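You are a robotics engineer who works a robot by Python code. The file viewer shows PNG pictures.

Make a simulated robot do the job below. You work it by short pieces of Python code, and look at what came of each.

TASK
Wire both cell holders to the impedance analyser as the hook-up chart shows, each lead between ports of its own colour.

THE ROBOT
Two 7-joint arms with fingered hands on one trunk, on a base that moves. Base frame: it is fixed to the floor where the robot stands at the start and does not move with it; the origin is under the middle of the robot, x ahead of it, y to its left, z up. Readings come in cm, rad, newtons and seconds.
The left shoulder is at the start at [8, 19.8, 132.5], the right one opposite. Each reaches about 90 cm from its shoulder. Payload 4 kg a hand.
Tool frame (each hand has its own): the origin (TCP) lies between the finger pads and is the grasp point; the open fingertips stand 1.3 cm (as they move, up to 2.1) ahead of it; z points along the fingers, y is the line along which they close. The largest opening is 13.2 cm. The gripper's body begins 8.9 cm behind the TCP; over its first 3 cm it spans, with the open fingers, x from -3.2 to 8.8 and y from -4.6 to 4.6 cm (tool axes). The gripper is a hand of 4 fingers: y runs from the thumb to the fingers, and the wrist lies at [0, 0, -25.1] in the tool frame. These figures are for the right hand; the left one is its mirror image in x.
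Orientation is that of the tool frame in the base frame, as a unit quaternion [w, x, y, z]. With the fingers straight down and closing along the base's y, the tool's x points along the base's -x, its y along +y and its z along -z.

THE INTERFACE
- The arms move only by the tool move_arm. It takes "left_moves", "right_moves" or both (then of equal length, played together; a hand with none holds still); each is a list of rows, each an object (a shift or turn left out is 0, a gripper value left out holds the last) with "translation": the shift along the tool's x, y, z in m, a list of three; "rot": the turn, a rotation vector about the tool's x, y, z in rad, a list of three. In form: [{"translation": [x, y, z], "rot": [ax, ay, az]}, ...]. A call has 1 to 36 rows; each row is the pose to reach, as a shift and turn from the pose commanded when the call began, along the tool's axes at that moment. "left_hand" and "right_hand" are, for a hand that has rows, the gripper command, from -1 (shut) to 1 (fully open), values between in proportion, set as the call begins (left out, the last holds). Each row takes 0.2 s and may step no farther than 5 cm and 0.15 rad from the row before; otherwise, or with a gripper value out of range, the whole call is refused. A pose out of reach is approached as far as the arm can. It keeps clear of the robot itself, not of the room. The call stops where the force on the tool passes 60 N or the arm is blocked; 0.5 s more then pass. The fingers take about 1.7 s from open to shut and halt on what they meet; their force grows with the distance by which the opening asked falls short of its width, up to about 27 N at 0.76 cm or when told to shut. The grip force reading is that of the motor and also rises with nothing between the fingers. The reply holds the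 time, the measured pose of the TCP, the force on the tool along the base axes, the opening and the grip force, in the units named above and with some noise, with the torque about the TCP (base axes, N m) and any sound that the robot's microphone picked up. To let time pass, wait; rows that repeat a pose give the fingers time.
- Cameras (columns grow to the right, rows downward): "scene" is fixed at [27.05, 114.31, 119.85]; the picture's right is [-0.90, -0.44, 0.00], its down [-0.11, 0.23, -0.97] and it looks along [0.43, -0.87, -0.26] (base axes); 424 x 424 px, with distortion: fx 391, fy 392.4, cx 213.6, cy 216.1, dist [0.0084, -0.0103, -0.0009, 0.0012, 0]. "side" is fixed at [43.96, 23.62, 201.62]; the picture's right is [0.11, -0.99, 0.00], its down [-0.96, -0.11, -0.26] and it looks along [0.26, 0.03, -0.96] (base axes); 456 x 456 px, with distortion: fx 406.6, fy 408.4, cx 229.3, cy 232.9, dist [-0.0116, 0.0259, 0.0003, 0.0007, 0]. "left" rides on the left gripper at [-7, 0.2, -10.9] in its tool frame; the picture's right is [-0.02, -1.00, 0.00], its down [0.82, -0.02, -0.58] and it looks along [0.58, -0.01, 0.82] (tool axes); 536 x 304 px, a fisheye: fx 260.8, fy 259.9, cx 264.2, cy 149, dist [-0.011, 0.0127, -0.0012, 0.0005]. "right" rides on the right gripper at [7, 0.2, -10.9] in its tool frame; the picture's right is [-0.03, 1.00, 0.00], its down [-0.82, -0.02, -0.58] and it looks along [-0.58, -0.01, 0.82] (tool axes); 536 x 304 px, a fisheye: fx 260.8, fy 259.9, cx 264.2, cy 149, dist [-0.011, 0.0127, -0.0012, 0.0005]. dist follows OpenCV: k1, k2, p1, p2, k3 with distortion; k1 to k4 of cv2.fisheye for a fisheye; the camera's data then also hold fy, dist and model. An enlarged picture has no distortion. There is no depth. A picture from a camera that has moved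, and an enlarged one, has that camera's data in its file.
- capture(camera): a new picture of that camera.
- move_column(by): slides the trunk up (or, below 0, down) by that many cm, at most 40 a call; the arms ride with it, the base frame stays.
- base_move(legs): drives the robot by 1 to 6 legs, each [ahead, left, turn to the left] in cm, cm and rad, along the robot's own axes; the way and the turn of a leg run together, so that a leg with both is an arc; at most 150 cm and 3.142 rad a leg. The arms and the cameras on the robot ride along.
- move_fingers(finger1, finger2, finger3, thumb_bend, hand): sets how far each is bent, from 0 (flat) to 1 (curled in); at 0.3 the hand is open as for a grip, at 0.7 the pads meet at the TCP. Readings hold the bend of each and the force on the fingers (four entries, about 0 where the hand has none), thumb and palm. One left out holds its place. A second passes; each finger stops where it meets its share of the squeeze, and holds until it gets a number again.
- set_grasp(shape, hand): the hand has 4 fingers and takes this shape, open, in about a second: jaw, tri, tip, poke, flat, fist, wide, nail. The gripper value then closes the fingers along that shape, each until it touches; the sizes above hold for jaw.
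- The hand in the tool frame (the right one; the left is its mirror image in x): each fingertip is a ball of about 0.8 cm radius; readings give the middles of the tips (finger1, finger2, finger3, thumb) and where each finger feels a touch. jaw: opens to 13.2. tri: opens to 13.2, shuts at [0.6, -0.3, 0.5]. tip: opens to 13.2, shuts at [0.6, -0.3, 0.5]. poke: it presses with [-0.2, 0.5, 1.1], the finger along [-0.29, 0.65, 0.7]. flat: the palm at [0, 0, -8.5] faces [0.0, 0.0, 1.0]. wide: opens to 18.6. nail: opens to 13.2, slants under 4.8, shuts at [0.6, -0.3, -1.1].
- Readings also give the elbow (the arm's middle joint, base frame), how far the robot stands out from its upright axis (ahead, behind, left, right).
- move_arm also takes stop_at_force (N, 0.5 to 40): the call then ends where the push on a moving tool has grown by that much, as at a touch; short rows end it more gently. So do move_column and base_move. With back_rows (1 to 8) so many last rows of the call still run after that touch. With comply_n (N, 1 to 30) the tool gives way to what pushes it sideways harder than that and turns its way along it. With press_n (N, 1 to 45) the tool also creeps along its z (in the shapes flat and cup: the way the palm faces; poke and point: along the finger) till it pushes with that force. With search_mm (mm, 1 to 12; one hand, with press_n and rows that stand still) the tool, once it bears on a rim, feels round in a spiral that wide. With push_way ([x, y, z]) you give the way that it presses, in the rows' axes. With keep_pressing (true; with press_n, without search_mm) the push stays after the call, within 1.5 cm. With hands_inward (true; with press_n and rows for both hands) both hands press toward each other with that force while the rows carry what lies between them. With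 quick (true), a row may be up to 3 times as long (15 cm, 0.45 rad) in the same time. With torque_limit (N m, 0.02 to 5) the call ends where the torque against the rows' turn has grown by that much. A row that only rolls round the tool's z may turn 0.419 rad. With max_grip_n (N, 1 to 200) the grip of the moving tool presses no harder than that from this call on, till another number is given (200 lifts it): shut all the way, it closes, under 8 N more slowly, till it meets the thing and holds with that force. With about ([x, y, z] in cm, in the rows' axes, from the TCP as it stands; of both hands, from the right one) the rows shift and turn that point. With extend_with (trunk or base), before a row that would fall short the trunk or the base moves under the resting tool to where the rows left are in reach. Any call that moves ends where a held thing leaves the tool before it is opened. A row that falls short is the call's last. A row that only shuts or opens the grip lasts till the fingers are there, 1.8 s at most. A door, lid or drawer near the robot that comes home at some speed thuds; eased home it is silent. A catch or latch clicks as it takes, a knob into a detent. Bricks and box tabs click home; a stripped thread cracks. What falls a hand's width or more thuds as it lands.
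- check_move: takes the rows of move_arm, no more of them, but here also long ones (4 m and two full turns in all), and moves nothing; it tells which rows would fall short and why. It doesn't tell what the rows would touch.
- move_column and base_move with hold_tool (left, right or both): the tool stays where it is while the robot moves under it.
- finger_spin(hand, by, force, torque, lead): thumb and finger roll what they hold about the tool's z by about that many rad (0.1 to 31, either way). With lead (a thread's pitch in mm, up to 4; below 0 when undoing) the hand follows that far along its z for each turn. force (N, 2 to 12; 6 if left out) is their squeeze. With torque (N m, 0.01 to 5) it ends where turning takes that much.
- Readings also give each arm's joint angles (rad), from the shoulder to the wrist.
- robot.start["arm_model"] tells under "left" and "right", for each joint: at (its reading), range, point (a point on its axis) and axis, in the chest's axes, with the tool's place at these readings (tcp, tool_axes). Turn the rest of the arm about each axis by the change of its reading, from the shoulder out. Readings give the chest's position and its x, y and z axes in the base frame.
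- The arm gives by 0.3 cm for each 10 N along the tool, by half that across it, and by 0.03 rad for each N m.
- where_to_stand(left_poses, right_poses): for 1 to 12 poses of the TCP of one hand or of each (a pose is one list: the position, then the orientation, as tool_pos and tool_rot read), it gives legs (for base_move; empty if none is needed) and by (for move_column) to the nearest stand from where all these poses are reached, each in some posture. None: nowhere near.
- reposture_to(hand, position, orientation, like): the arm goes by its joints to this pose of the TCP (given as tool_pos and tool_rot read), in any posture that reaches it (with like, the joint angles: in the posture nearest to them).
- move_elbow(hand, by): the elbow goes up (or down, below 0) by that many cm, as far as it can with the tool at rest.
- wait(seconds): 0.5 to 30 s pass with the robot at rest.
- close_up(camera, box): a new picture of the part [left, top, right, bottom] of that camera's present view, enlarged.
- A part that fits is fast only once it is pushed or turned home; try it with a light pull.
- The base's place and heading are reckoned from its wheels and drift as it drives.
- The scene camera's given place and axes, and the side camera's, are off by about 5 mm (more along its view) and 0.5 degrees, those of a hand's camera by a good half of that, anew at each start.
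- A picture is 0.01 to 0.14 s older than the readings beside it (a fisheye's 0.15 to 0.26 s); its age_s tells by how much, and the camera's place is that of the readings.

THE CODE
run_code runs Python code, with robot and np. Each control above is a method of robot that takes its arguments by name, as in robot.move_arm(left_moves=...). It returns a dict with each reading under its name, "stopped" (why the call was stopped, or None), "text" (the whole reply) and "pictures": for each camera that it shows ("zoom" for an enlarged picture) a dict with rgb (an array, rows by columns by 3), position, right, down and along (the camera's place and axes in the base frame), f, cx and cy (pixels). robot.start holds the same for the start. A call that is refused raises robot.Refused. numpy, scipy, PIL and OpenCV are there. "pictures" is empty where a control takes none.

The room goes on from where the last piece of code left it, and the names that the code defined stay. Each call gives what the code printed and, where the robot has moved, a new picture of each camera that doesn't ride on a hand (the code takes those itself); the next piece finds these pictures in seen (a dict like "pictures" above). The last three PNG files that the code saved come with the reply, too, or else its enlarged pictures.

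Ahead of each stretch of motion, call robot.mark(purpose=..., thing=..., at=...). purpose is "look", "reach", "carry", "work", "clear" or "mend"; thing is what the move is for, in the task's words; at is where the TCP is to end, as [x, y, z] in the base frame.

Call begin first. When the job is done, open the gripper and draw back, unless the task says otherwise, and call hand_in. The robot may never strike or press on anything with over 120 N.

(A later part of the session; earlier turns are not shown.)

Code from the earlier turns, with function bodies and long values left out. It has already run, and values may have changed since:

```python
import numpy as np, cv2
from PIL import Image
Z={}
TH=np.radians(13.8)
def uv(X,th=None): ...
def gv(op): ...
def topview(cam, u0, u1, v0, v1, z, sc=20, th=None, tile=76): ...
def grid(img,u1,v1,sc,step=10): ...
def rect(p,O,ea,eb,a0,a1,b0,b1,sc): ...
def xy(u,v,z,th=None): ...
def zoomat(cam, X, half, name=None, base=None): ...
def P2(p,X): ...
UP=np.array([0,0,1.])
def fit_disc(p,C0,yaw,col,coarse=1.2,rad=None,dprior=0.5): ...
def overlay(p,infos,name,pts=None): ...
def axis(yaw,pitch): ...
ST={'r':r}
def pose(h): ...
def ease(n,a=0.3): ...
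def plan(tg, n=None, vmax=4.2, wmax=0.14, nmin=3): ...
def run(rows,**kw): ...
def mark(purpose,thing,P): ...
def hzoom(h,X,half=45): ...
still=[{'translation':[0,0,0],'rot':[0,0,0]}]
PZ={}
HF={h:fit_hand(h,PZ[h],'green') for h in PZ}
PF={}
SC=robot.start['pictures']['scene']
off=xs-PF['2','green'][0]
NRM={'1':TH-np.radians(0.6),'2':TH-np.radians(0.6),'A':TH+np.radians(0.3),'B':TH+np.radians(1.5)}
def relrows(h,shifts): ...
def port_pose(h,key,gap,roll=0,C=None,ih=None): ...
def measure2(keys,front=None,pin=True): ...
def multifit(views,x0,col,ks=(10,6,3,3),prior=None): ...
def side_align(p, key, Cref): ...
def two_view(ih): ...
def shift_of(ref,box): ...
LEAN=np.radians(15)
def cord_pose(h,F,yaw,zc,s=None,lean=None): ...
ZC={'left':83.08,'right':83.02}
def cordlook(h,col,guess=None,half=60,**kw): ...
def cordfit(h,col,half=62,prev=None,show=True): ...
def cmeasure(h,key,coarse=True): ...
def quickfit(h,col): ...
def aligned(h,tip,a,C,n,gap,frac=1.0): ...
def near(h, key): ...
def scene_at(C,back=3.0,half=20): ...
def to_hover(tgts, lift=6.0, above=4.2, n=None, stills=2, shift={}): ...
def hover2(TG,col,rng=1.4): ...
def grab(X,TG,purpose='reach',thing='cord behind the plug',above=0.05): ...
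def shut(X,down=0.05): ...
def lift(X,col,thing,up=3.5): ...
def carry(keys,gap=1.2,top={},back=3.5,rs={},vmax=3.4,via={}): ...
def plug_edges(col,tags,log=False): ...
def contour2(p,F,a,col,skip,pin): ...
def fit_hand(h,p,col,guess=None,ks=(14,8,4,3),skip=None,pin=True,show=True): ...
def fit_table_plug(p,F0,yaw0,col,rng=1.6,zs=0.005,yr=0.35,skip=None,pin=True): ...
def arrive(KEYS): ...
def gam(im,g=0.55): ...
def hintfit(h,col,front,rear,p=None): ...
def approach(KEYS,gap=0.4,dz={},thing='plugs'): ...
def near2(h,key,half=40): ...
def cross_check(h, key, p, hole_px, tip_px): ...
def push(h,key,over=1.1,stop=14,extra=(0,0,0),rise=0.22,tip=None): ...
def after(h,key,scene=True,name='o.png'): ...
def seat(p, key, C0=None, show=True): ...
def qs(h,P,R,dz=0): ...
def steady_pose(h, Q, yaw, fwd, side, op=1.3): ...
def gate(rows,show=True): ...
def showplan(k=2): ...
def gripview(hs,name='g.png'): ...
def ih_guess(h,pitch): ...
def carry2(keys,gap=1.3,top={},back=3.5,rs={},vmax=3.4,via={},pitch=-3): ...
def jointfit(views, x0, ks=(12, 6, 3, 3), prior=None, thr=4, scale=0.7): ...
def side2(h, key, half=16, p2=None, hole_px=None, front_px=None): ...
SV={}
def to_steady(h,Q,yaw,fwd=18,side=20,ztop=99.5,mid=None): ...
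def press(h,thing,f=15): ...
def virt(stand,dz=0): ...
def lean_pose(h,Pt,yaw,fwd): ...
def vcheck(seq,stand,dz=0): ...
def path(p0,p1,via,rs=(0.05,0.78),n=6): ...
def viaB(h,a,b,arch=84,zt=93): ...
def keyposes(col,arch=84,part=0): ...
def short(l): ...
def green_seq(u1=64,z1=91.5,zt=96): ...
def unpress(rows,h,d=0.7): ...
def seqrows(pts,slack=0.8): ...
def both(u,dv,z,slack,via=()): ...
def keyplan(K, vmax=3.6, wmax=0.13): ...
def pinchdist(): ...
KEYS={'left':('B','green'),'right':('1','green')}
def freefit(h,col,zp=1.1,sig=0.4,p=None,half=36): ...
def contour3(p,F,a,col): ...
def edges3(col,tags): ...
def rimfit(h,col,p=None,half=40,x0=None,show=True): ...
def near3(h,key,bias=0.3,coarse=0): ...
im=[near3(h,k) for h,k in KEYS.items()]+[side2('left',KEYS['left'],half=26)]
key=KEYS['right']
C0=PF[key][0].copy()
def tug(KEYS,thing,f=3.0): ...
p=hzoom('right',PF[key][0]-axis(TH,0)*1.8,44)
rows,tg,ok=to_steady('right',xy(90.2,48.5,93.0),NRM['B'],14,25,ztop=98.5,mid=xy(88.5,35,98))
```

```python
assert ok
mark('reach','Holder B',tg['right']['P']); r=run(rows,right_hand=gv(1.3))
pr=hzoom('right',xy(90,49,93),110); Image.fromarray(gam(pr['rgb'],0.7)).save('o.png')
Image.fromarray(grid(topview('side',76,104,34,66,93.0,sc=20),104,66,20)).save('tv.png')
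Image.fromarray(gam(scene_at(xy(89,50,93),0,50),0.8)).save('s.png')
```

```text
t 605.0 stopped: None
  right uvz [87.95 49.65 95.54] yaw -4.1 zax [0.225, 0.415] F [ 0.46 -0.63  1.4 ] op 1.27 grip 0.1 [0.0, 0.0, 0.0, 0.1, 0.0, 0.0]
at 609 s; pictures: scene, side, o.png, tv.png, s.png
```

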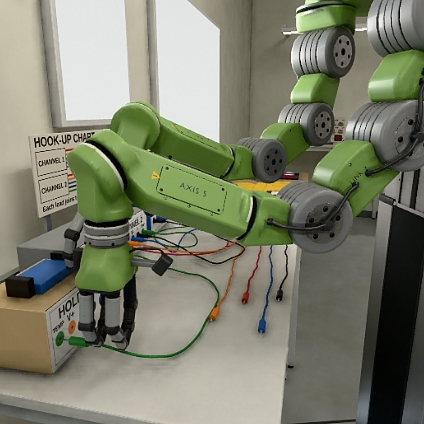

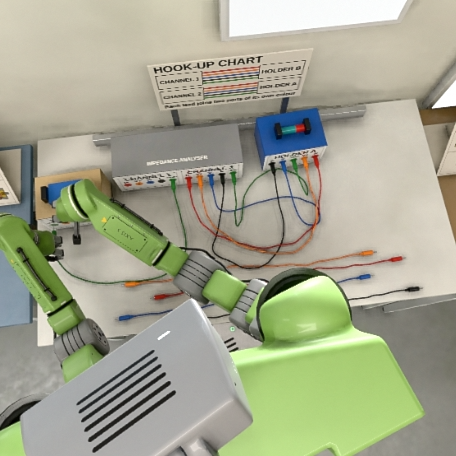

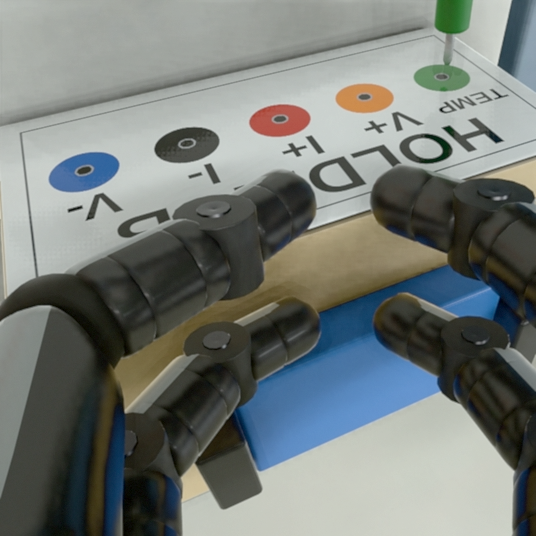

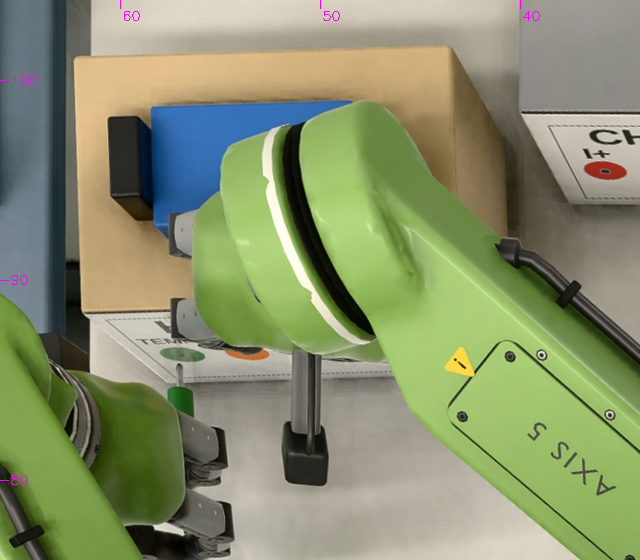

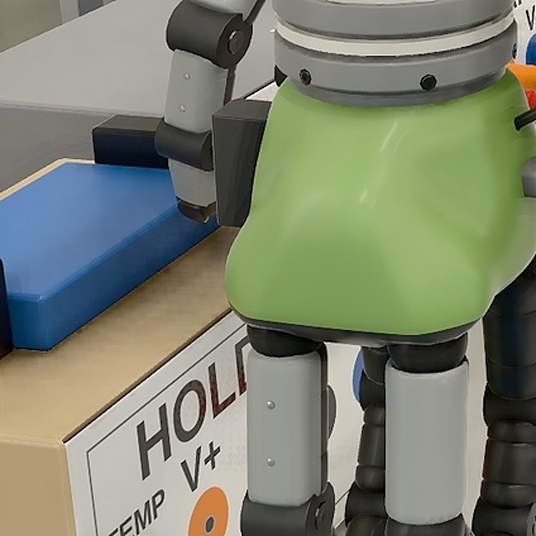

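```python
r=press('right','Holder B',17); key=KEYS['left']
im=[near3('left',key),side2('left',key,half=26)]; Image.fromarray(np.hstack(im)).save('o.png')
```

```text
t 611.3 stopped: None
  right uvz [88.22 49.61 93.87] yaw -4.3 zax [0.237, 0.418] F [-0.13 -3.47 13.  ] op 1.27 grip 0.1 [0.1, 0.2, 12.6, 0.1, 0.1, 0.1]
[None, None, [-1.41, -1.28, 0.82], None]
left front [6.44, 0.38, 1.45] zp 1.22 inl 0.8 0.89 | yaw 0.5 pitch -0.5 port [88.46 58.02 86.75] hole-tip [ 0.52 -0.05 -0.05]
left side view: inl 0.77 0.96 | pitch 1.0 hole-tip [ 0.58 -0.05 -0.14] anchor [-0.28 -0.18 -0.03]
at 613 s; pictures: scene, side, o.png
```

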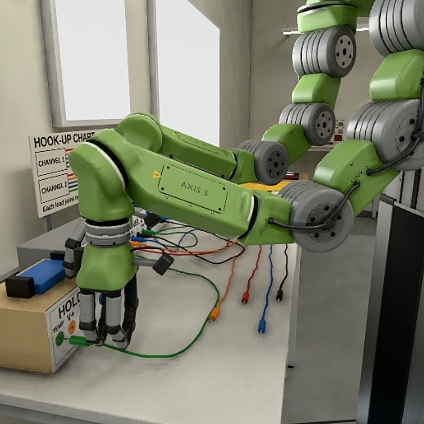

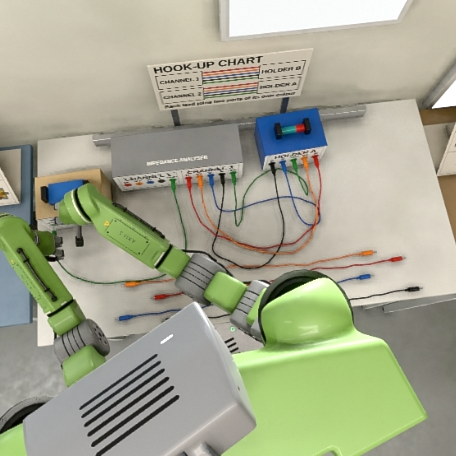

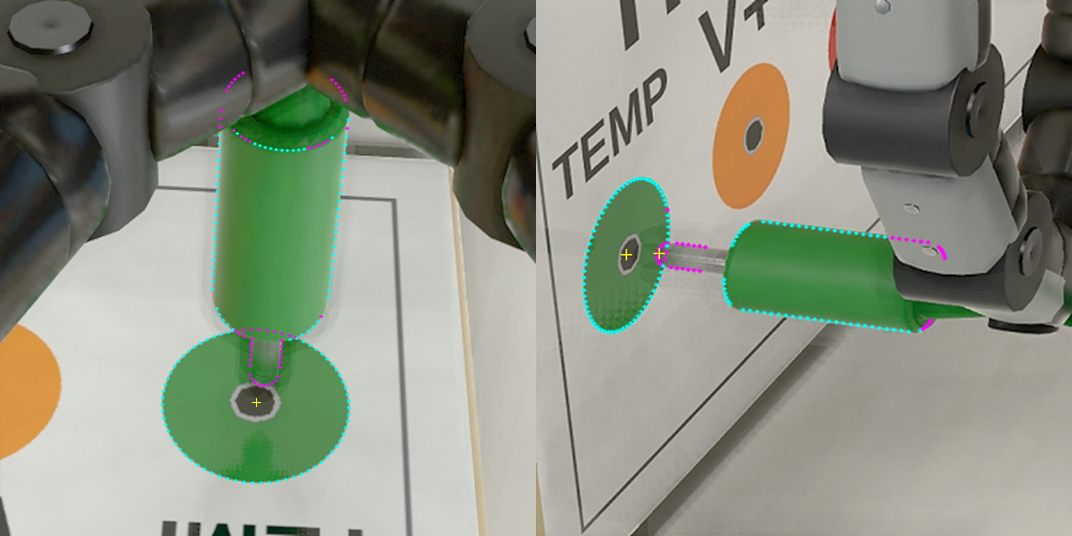

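```python
def pushhome(h,key,thing,over=1.2,stop=16,side=True,half=26):
    f=HF[h]; tip=f['tip']; pt=np.arcsin(f['a'][2])
    if side: tip=(tip+2*SV[h]['tip'])/3; pt=(pt+2*SV[h]['pitch'])/3
    n=axis(NRM[key[0]],0); C0=PF[key][0].copy(); mark('work',thing,pose(h)[0]+n*2.0)
    r=push(h,key,over=over,stop=stop,tip=tip,rise=0.22+5*pt)
    p=hzoom(h,C0-n*1.8,44); ims=[gam(p['rgb'],0.6),gam(scene_at(C0,2.6,half),0.7)]; Image.fromarray(np.hstack(ims)).save('o.png'); return r
r=pushhome('left',key,'second green lead')
```

```text
t 618.1 stopped: stopped in row 20 (left hand): the force on the tool changed by as much as was asked; the commanded pose now lies on the row's line, as far along as the tool got
  left uvz [82.09 57.85 88.31] yaw 4.1 zax [0.03, 0.003] F [-5.16 -0.89 -0.6 ] op 0.01 grip 15.6 [0.1, 0.0, 0.1, 0.0, 0.0, 0.0]
  >> heard: snap
  >> stopped in row 20 (left hand): the force on the tool changed by as much as was asked; the commanded pose now lies on the row's line, as far along as the tool got
   moved [ 2.28 -0.01  0.11] of 3.17 rows 21
at 619 s; pictures: scene, side, o.png
```

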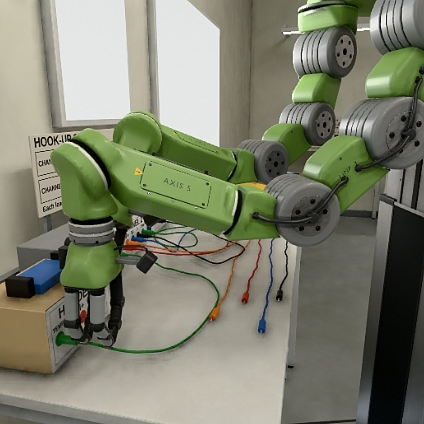

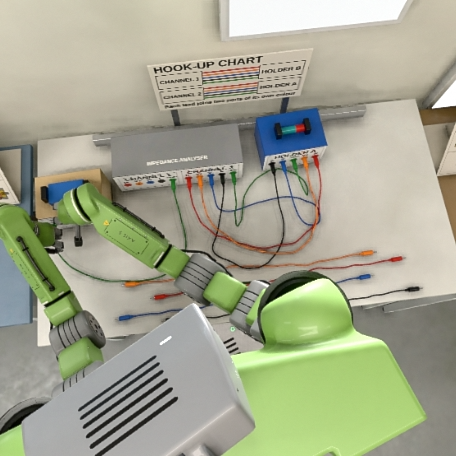

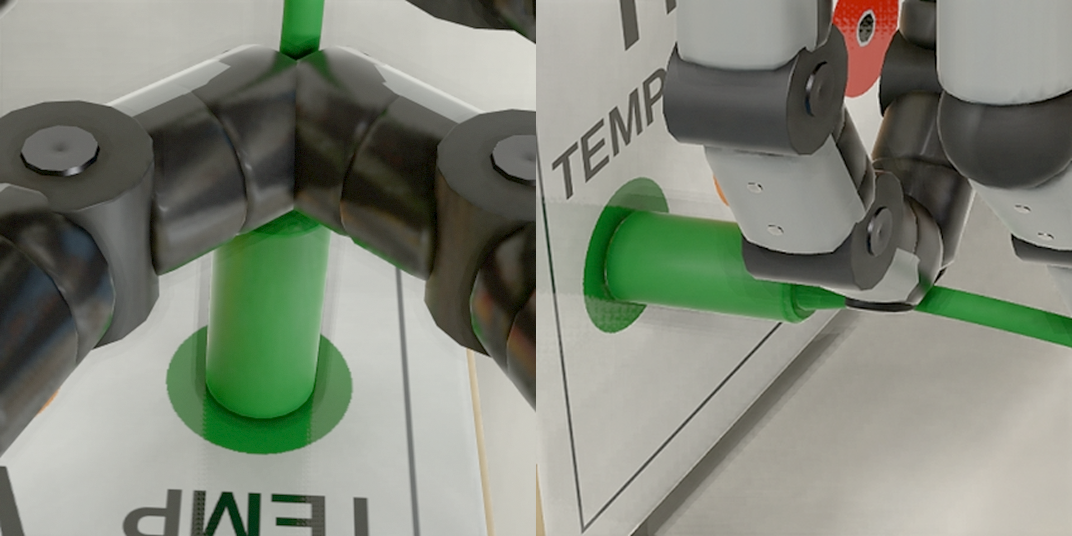

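```python
r=tug({'left':KEYS['left']},'second green lead')
Image.fromarray(gam(scene_at(PF[key][0],2.6,26),0.7)).save('s.png')
Image.fromarray(grid(topview('side',52,82,-52,52,82.5,sc=14),82,52,14)).save('tv.png')
ps=zoomat('scene',xy(68,33,82.5)+off,42,base=SC); Image.fromarray(cv2.resize(gam(ps['rgb'],0.8),(760,760),interpolation=cv2.INTER_CUBIC)).save('o.png')
```

```text
t 622.2 stopped: None
  left uvz [81.8  57.83 88.35] yaw 4.7 zax [0.04, 0.005] F [0.56 0.58 0.1 ] op 0.01 grip 15.7 [0.1, 0.1, 0.1, 0.1, 0.0, 0.0]
   pull left [-0.22  0.03  0.02] moved [-0.29 -0.02  0.04]
at 633 s; pictures: scene, side, s.png, tv.png, o.png
```

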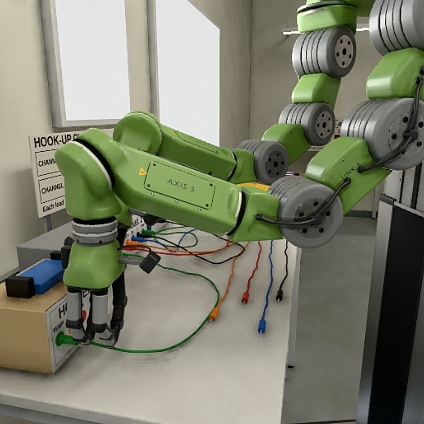

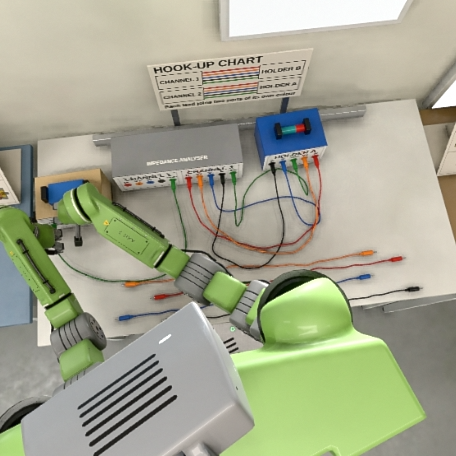

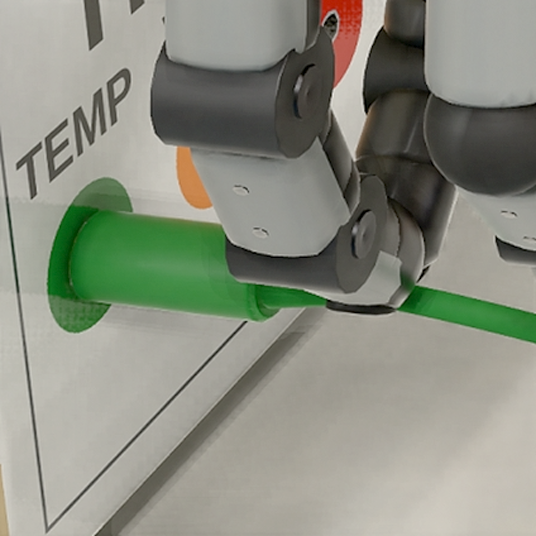

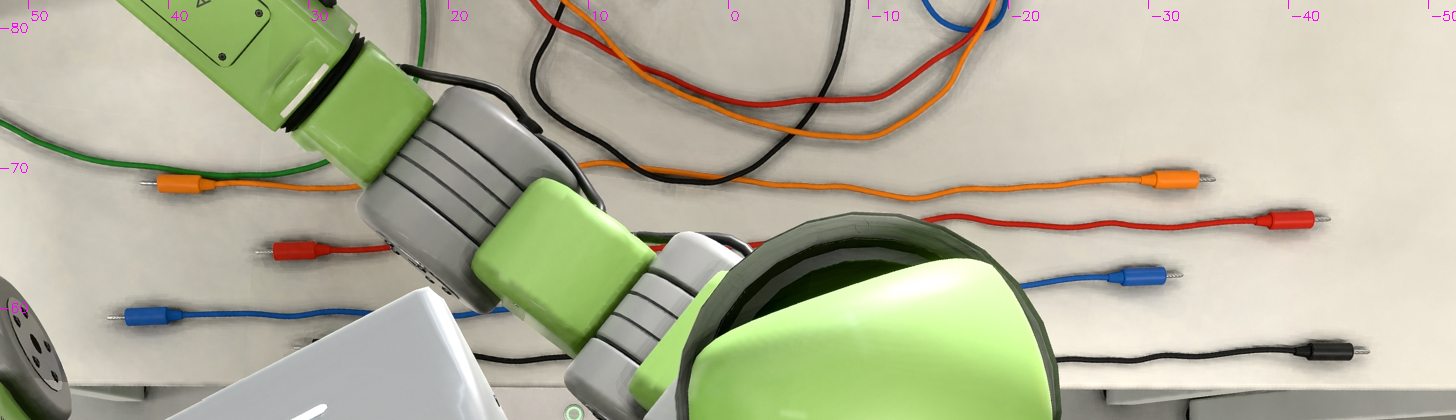

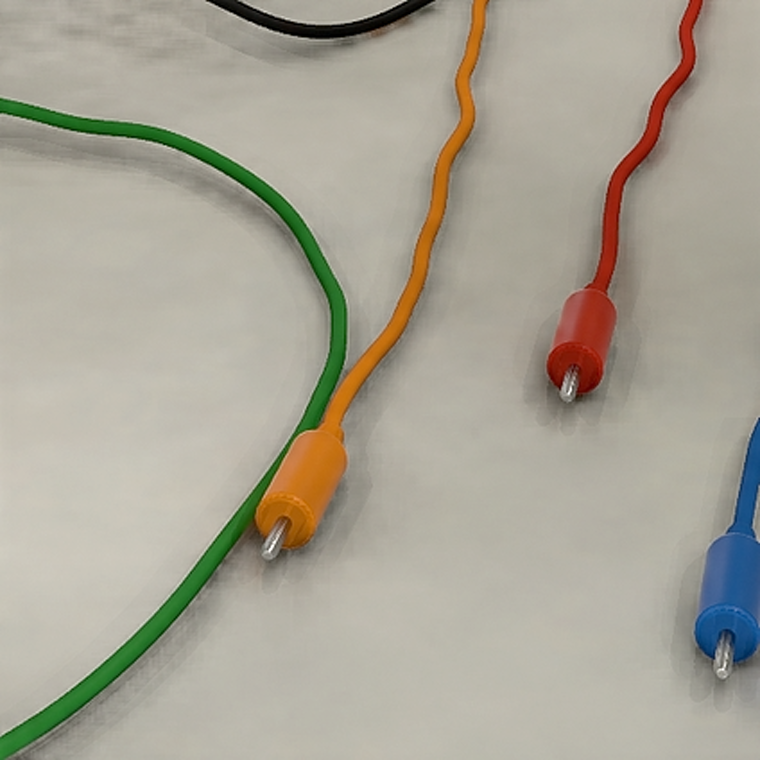

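```python
TG={'left':(xy(69.0,39.6,82.68),TH+np.pi/2,LEAN),'right':(xy(69.0,-34.75,82.68),TH-np.pi/2,LEAN)}
def back_plan(HV,zl=93.5):
    # from Holder B (left at its port, right on the top) to the hover poses HV
    aL,aR=uv(pose('left')[0]),uv(pose('right')[0]); bL,bR=uv(HV['left'][0]),uv(HV['right'][0]); zr=max(aR[2]+3,94)
    mixL=lambda t,z: xy(aL[0]+(bL[0]-aL[0])*t,aL[1]+(bL[1]-aL[1])*t,z)
    K={'left':([(xy(aL[0]-0.3,aL[1],aL[2]+3),0.0),(mixL(0.12,zl),0.15),(mixL(0.45,zl-0.5),0.5),(mixL(0.8,zl-2.3),0.85),(HV['left'][0],1)],HV['left'][1]),
       'right':([(xy(aR[0]-0.4,aR[1]-1.0,aR[2]+2.6),0.0),(xy(87,(aR[1]+4)/2,zr-1),0.22),(xy(84.5,-2,93.5),0.52),(xy(max(bR[0]+6,72),bR[1]*0.5-11,91),0.85),(HV['right'][0],1)],HV['right'][1])}
    rows=keyplan(K,vmax=4.2,wmax=0.135); rows={k:still*2+v for k,v in rows.items()}; return rows
HV={'left':cord_pose('left',xy(70.4,34.5,82.68),TH+np.pi/2,ZC['left']+4.2),'right':cord_pose('right',TG['right'][0],TG['right'][1],ZC['right']+4.2)}
rows=back_plan(HV); unpress(rows,'right'); ok=gate(rows); showplan(3); print(ST['good'])
```

```text
32 ['every row is in reach']
left [[81.8, 57.8, 88.8], [81.5, 57.8, 91.5], [81.2, 56.9, 92.8], [80.5, 54.6, 93.5], [79.4, 51.4, 93.4], [77.7, 47.1, 93.2], [75.9, 42.7, 92.8], [74.2, 38.3, 92.1], [72.2, 33.2, 90.8], [70.7, 29.3, 88.7]]
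right [[88.0, 49.9, 94.8], [87.6, 48.7, 97.0], [87.2, 41.8, 96.8], [87.1, 28.5, 96.4], [86.6, 16.5, 95.6], [85.7, 4.5, 94.2], [83.1, -7.2, 93.1], [78.5, -18.9, 92.1], [74.0, -26.3, 90.6], [69.9, -28.3, 88.6]]
True
at 636 s; pictures: scene, side
```

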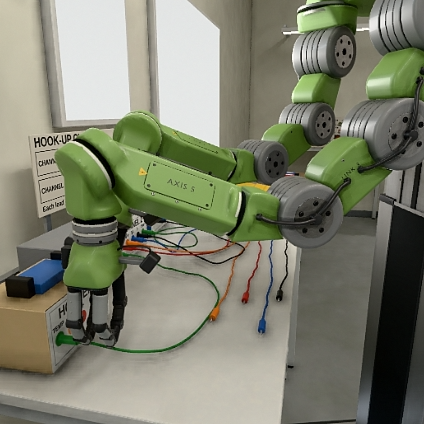

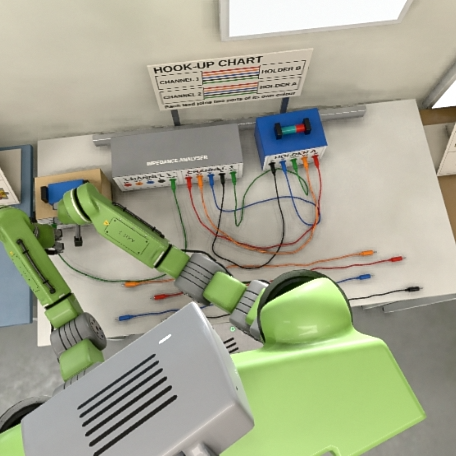

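```python
assert ok
mark('reach','second orange lead',HV['left'][0]); r=run(rows,left_hand=gv(1.3),right_hand=gv(1.3))
X=hover2(TG,'orange')
pl=hzoom('left',xy(70,31,82.3),90); Z['cl']=pl
im=rect(pl,xy(70,31,82.25),-axis(TH+np.pi/2,0),axis(TH,0),-11,11,-6,8,40); Image.fromarray(im).save('g.png')
```

```text
t 643.8 stopped: None
  left uvz [70.14 28.65 88.1 ] yaw 89.5 zax [-0.001, -0.26] F [ 0.36  1.04 -0.7 ] op 1.31 grip 0.1 [0.0, 0.1, 0.0, 0.0, 0.0, 0.0]
  right uvz [ 68.67 -28.85  88.74] yaw -90.5 zax [-0.02, 0.246] F [-1.14  0.8   0.5 ] op 1.31 grip 0.1 [0.0, 0.0, 0.0, 0.0, 0.0, 0.1]
left plug front [68.8  39.27 82.68] yaw 88.3 inl 1.0
right plug front [ 68.89 -34.45  82.7 ] yaw -89.6 inl 0.88
at 644 s; pictures: scene, side, o.png, g.png
```

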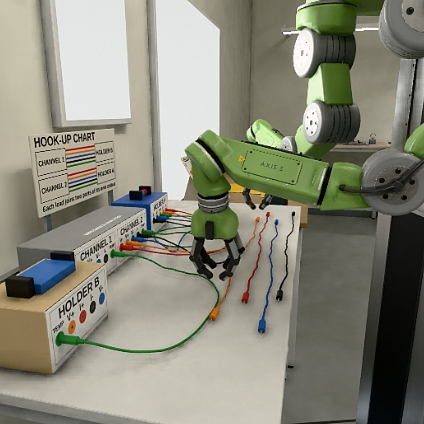

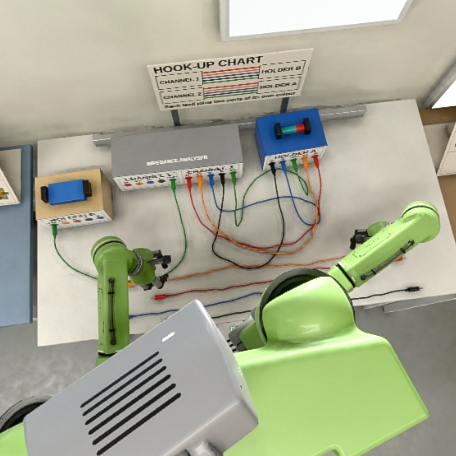

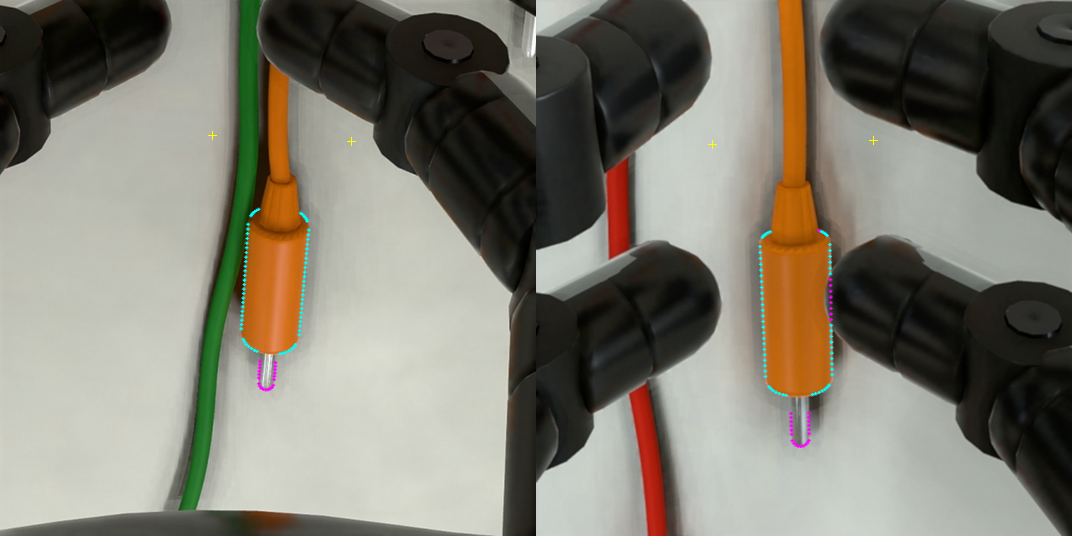

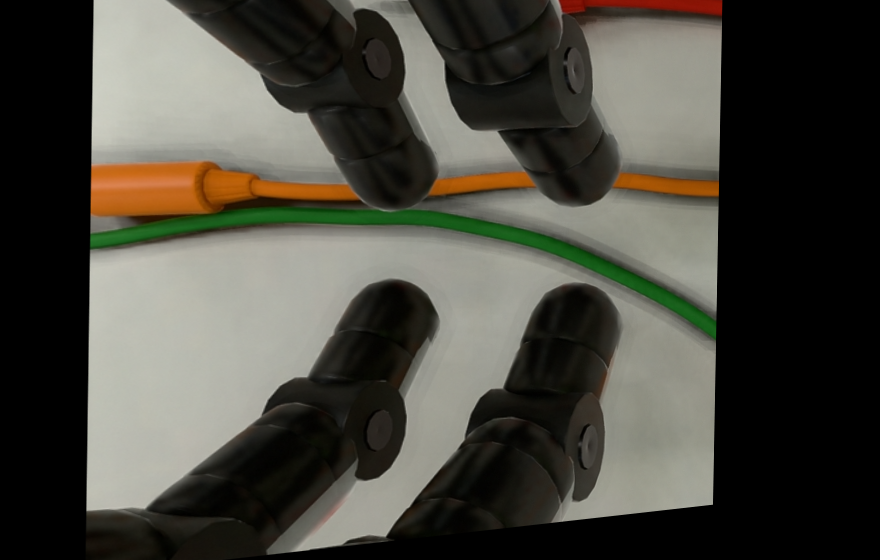

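```python
yw=TH+np.pi/2; P,R=cord_pose('left',xy(70.9,31.7,82.68),yw,ZC['left']+0.03)
mark('mend','green loop beside the orange lead',P+xy(6,3,0))
r=run(plan({'left':dict(P=P,R=R,via=[P+UP*2.5],rs=(0,0.6))},n=6))
pl=hzoom('left',xy(70.5,29,82.3),70); Image.fromarray(gam(pl['rgb'],0.7)).save('g.png')
P,R=pose('left'); print([uv(P+R@np.array(t)) for t in r['left_fingertips']])
```

```text
t 645.4 stopped: None
  left uvz [70.89 25.38 84.2 ] yaw 90.1 zax [0.002, -0.256] F [ 0.29 -0.07 -0.2 ] op 1.31 grip 0.1 [0.1, 0.0, 0.0, 0.0, 0.0, 0.0]
[array([72.46, 23.43, 84.24]), array([72.26, 26.98, 83.27]), array([69.49, 27.01, 83.26]), array([69.42, 23.42, 84.21])]
at 646 s; pictures: scene, side, g.png
```

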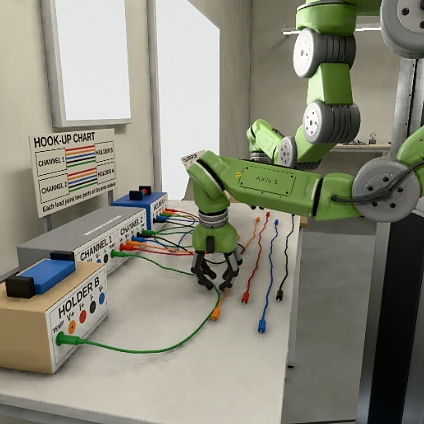

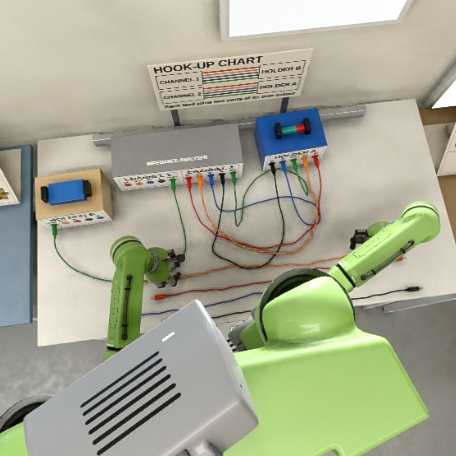

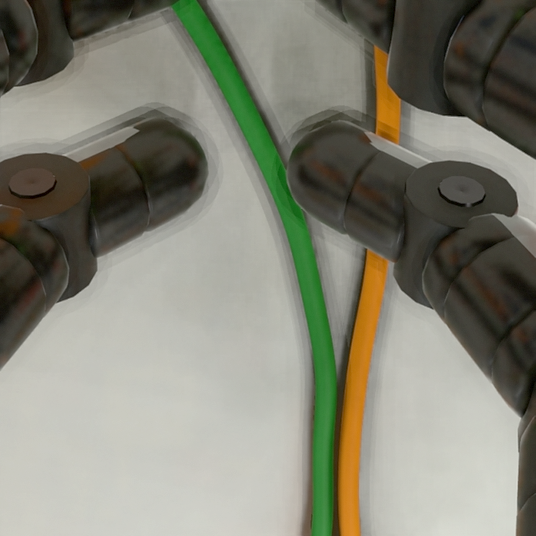

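```python
sh=[xy(6.5*f,4.5*f**1.5,-0.18) for f in np.r_[0,ease(7)]]
r=run(relrows('left',sh),press_n=1.5,push_way=[float(a) for a in pose('left')[1].T@(-UP)])
P,R=cord_pose('left',X['left'][:3],X['left'][3],ZC['left']+3.8); a=pose('left')[0]
mark('reach','second orange lead',P); rows=plan({'left':dict(P=P,R=R,via=[a+UP*3.5+xy(-0.5,0,0)])}); assert gate(rows); r=run(rows)
X=hover2(TG,'orange')
ps=zoomat('scene',xy(72,33,82.5)+off,60,base=SC); Image.fromarray(cv2.resize(gam(ps['rgb'],0.8),(700,700),interpolation=cv2.INTER_CUBIC)).save('s.png')
```

```text
t 647.5 stopped: None
  left uvz [77.46 29.96 83.94] yaw 90.3 zax [-0.001, -0.256] F [-0.55 -1.41  2.7 ] op 1.33 grip 0.0 [0.0, 0.0, 2.1, 0.0, 0.0, 0.0]
4 ['every row is in reach']
t 648.8 stopped: None
  left uvz [68.36 33.15 87.83] yaw 88.3 zax [-0.007, -0.259] F [0.21 0.87 0.8 ] op 1.32 grip 0.0 [0.1, 0.0, 0.0, 0.1, 0.0, 0.0]
left plug front [67.98 39.2  82.69] yaw 95.3 inl 1.0
right plug front [ 69.01 -34.51  82.69] yaw -89.5 inl 0.82
at 649 s; pictures: scene, side, o.png, s.png
```

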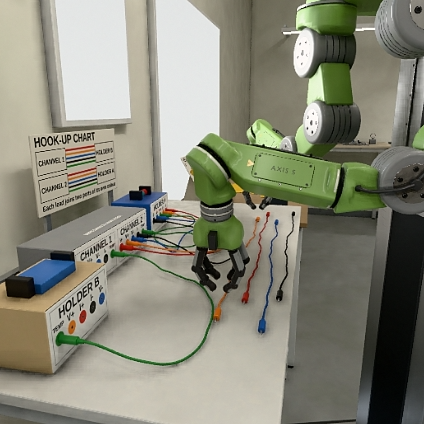

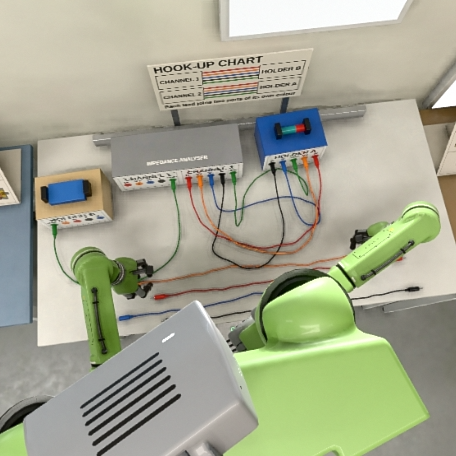

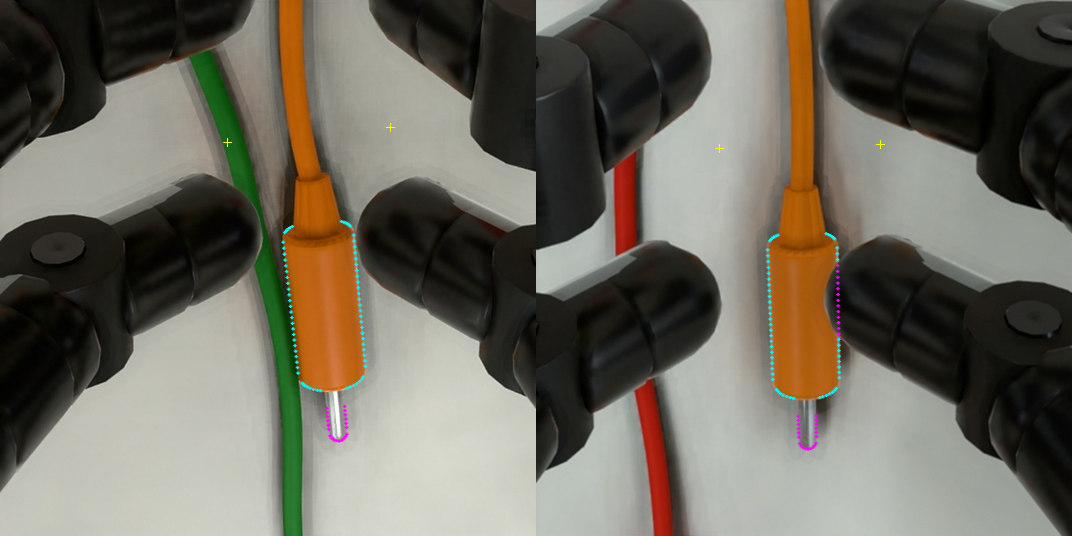

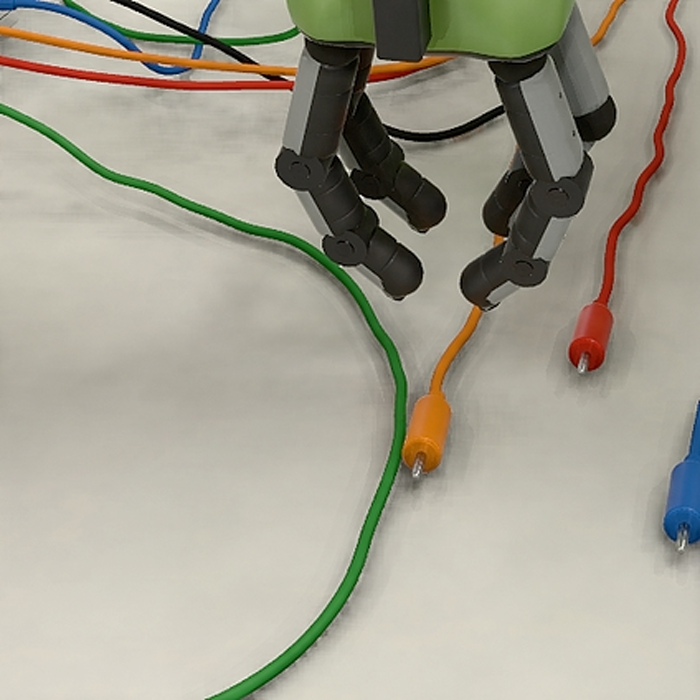

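```python
tg={}
for h,x in X.items():
    P,R=cord_pose(h,x[:3],x[3],ZC[h]+0.0,s=4.55 if h=='left' else 4.5)
    if h=='left': t=-np.cross(UP,axis(x[3],0)); PL_=P.copy(); P=P-t*0.72
    tg[h]=dict(P=P,R=R,via=[P+UP*2.6],rs=(0,0.6))
mark('reach','second orange lead',PL_); r=run(plan(tg,n=7)); gripview(X)
for h in X: P,R=pose(h); print(h,[uv(P+R@np.array(t_)) for t_ in r[h+'_fingertips']][1:3],r.get(h+'_touch'))
print(uv(X['left'][:3]-axis(X['left'][3],0)*4.55))
```

```text
t 650.6 stopped: None
  left uvz [68.11 33.03 84.13] yaw 95.2 zax [0.024, -0.262] F [ 0.05 -0.22  0.1 ] op 1.32 grip 0.1 [0.1, 0.0, 0.0, 0.0, 0.1, 0.1]
  right uvz [ 68.94 -28.52  84.06] yaw -89.6 zax [-0.004, 0.257] F [ 0.14  0.17 -0.1 ] op 1.31 grip 0.1 [0.0, 0.1, 0.0, 0.1, 0.1, 0.0]
left [array([69.34, 34.73, 83.19]), array([66.57, 34.52, 83.18])] None
right [array([ 70.46, -30.12,  83.08]), array([ 67.51, -30.05,  83.06])] None
[68.4  34.67 82.69]
at 651 s; pictures: scene, side, g.png
```

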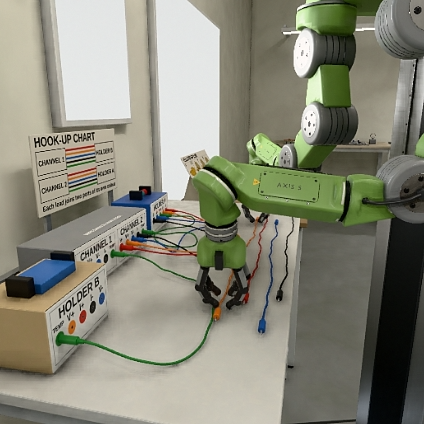

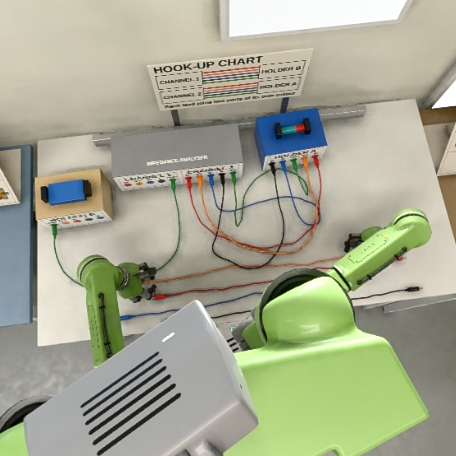

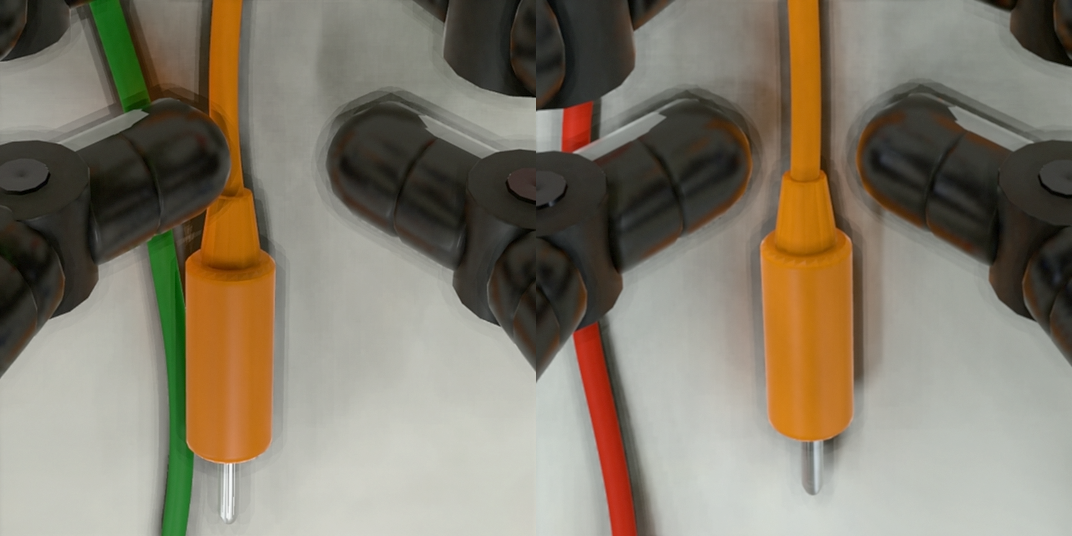

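```python
rows={**relrows('left',[-UP*0.1,-UP*0.12+t*0.4,-UP*0.12+t*0.72,-UP*0.12+t*0.72]),**relrows('right',[xy(0,0.1,0),xy(0,0.2,0),xy(0,0.2,0),xy(0,0.2,0)])}
r=run(rows,press_n=3); gripview(X,'s.png')
for h in X: P,R=pose(h); print(h,[uv(P+R@np.array(t_)) for t_ in r[h+'_fingertips']][1:3],r.get(h+'_touch'))
```

```text
t 651.9 stopped: None
  left uvz [68.75 32.99 83.99] yaw 95.2 zax [0.023, -0.26] F [-1.24 -0.42  3.8 ] op 1.35 grip 0.1 [0.1, 0.0, 2.2, 0.0, 0.0, 0.1]
  right uvz [ 68.84 -28.27  83.98] yaw -89.6 zax [-0.003, 0.256] F [ 0.56 -0.24  2.6 ] op 1.28 grip 0.0 [0.0, 2.4, 0.0, 0.0, 0.0, 0.1]
left [array([69.94, 34.65, 83.03]), array([67.14, 34.43, 83.05])] [None, None, [2.33, -1.4, 1.41], None]
right [array([ 70.18, -29.87,  82.96]), array([ 67.4 , -29.87,  83.02])] [None, [-2.3, 1.37, 1.35], None, None]
at 652 s; pictures: scene, side, s.png
```

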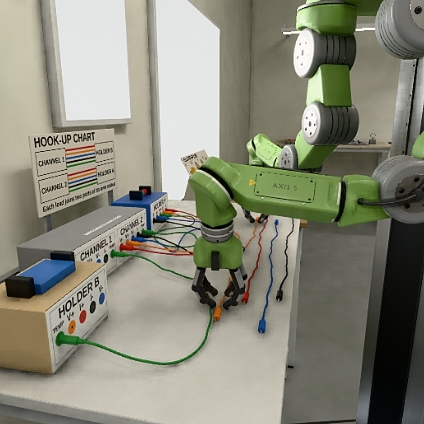

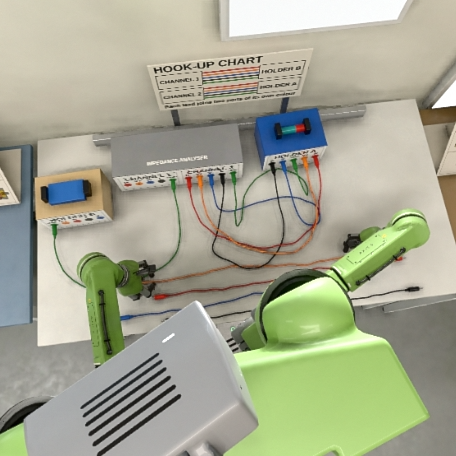

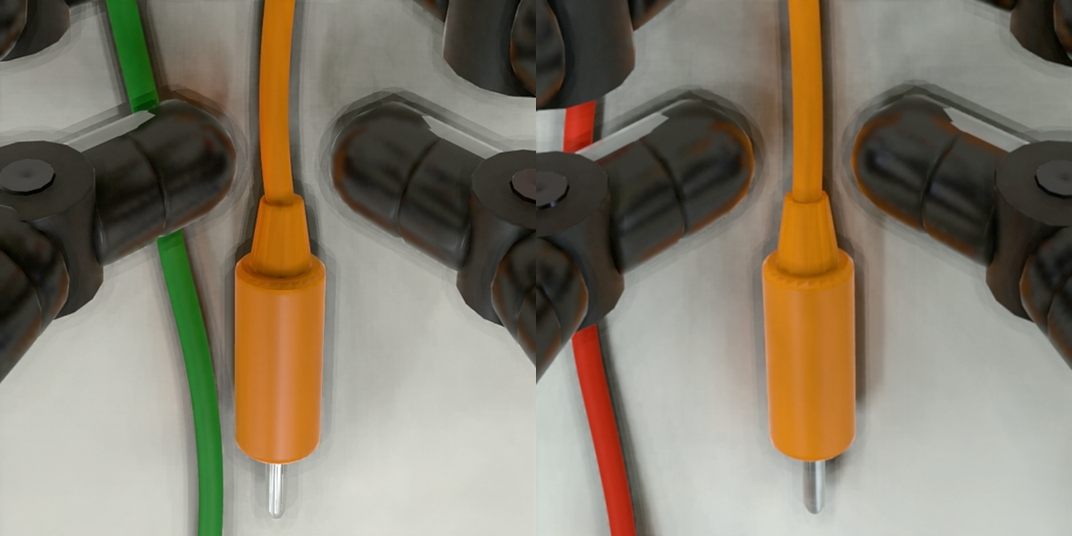

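```python
r=shut(X); gripview(X)
tg=both(64.5,0,89.5,0.5,via=[(68.0,0,87,0.5)]); rows=plan(tg,vmax=2.2); assert gate(rows)
mark('carry','second orange lead',tg['left']['P']); r=run(rows)
Image.fromarray(np.hstack([cordfit(h,'orange') for h in X])).save('o.png')
Image.fromarray(grid(topview('side',56,90,-40,50,82.5,sc=14),90,50,14)).save('tv.png')
```

```text
t 653.4 stopped: None
  left uvz [68.72 33.18 84.07] yaw 95.1 zax [0.026, -0.258] F [-1.7 -0.2  6. ] op 0.01 grip 15.9 [0.1, 0.1, 7.5, 0.0, 0.0, 0.0]
  right uvz [ 69.05 -28.28  84.12] yaw -89.5 zax [-0.002, 0.252] F [0.72 1.26 5.6 ] op 0.0 grip 15.9 [0.0, 4.4, 1.0, 0.1, 0.1, 0.1]
   [[-1.78, 0.51, 0.67], [1.77, 0.61, 0.63], [1.81, -0.42, 0.63], [-1.98, -0.54, 0.62]] [None, None, [2.2, -0.24, 1.24], None]
   [[1.76, 0.68, 0.62], [-1.78, 0.59, 0.52], [-1.76, -0.45, 0.62], [1.94, -0.51, 0.62]] [None, [-2.27, 0.45, 1.51], [-2.33, -0.41, 1.47], None]
5 ['every row is in reach']
t 656.9 stopped: None
  left uvz [64.53 32.77 89.34] yaw 95.1 zax [0.026, -0.265] F [-0.58  0.14  0.4 ] op 0.01 grip 16.5 [0.0, 0.0, 0.0, 0.0, 0.0, 0.1]
  right uvz [ 64.28 -28.08  89.2 ] yaw -89.6 zax [-0.001, 0.257] F [ 0.31  0.44 -0.3 ] op 0.0 grip 16.1 [0.0, 0.0, 0.0, 0.1, 0.0, 0.1]
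left in hand: front [6.4, 0.39, 0.08] yaw 5.8 pitch 10.1 z at pinch 0.90 inl 1.0 | world yaw 89.4 pitch -5.2 tip [64.38 40.34 87.44]
right in hand: front [6.44, -0.11, 0.01] yaw -2.5 pitch 10.9 z at pinch 0.90 inl 1.0 | world yaw -92.1 pitch -4.0 tip [ 64.15 -35.71  87.44]
at 667 s; pictures: scene, side, g.png, o.png, tv.png
```

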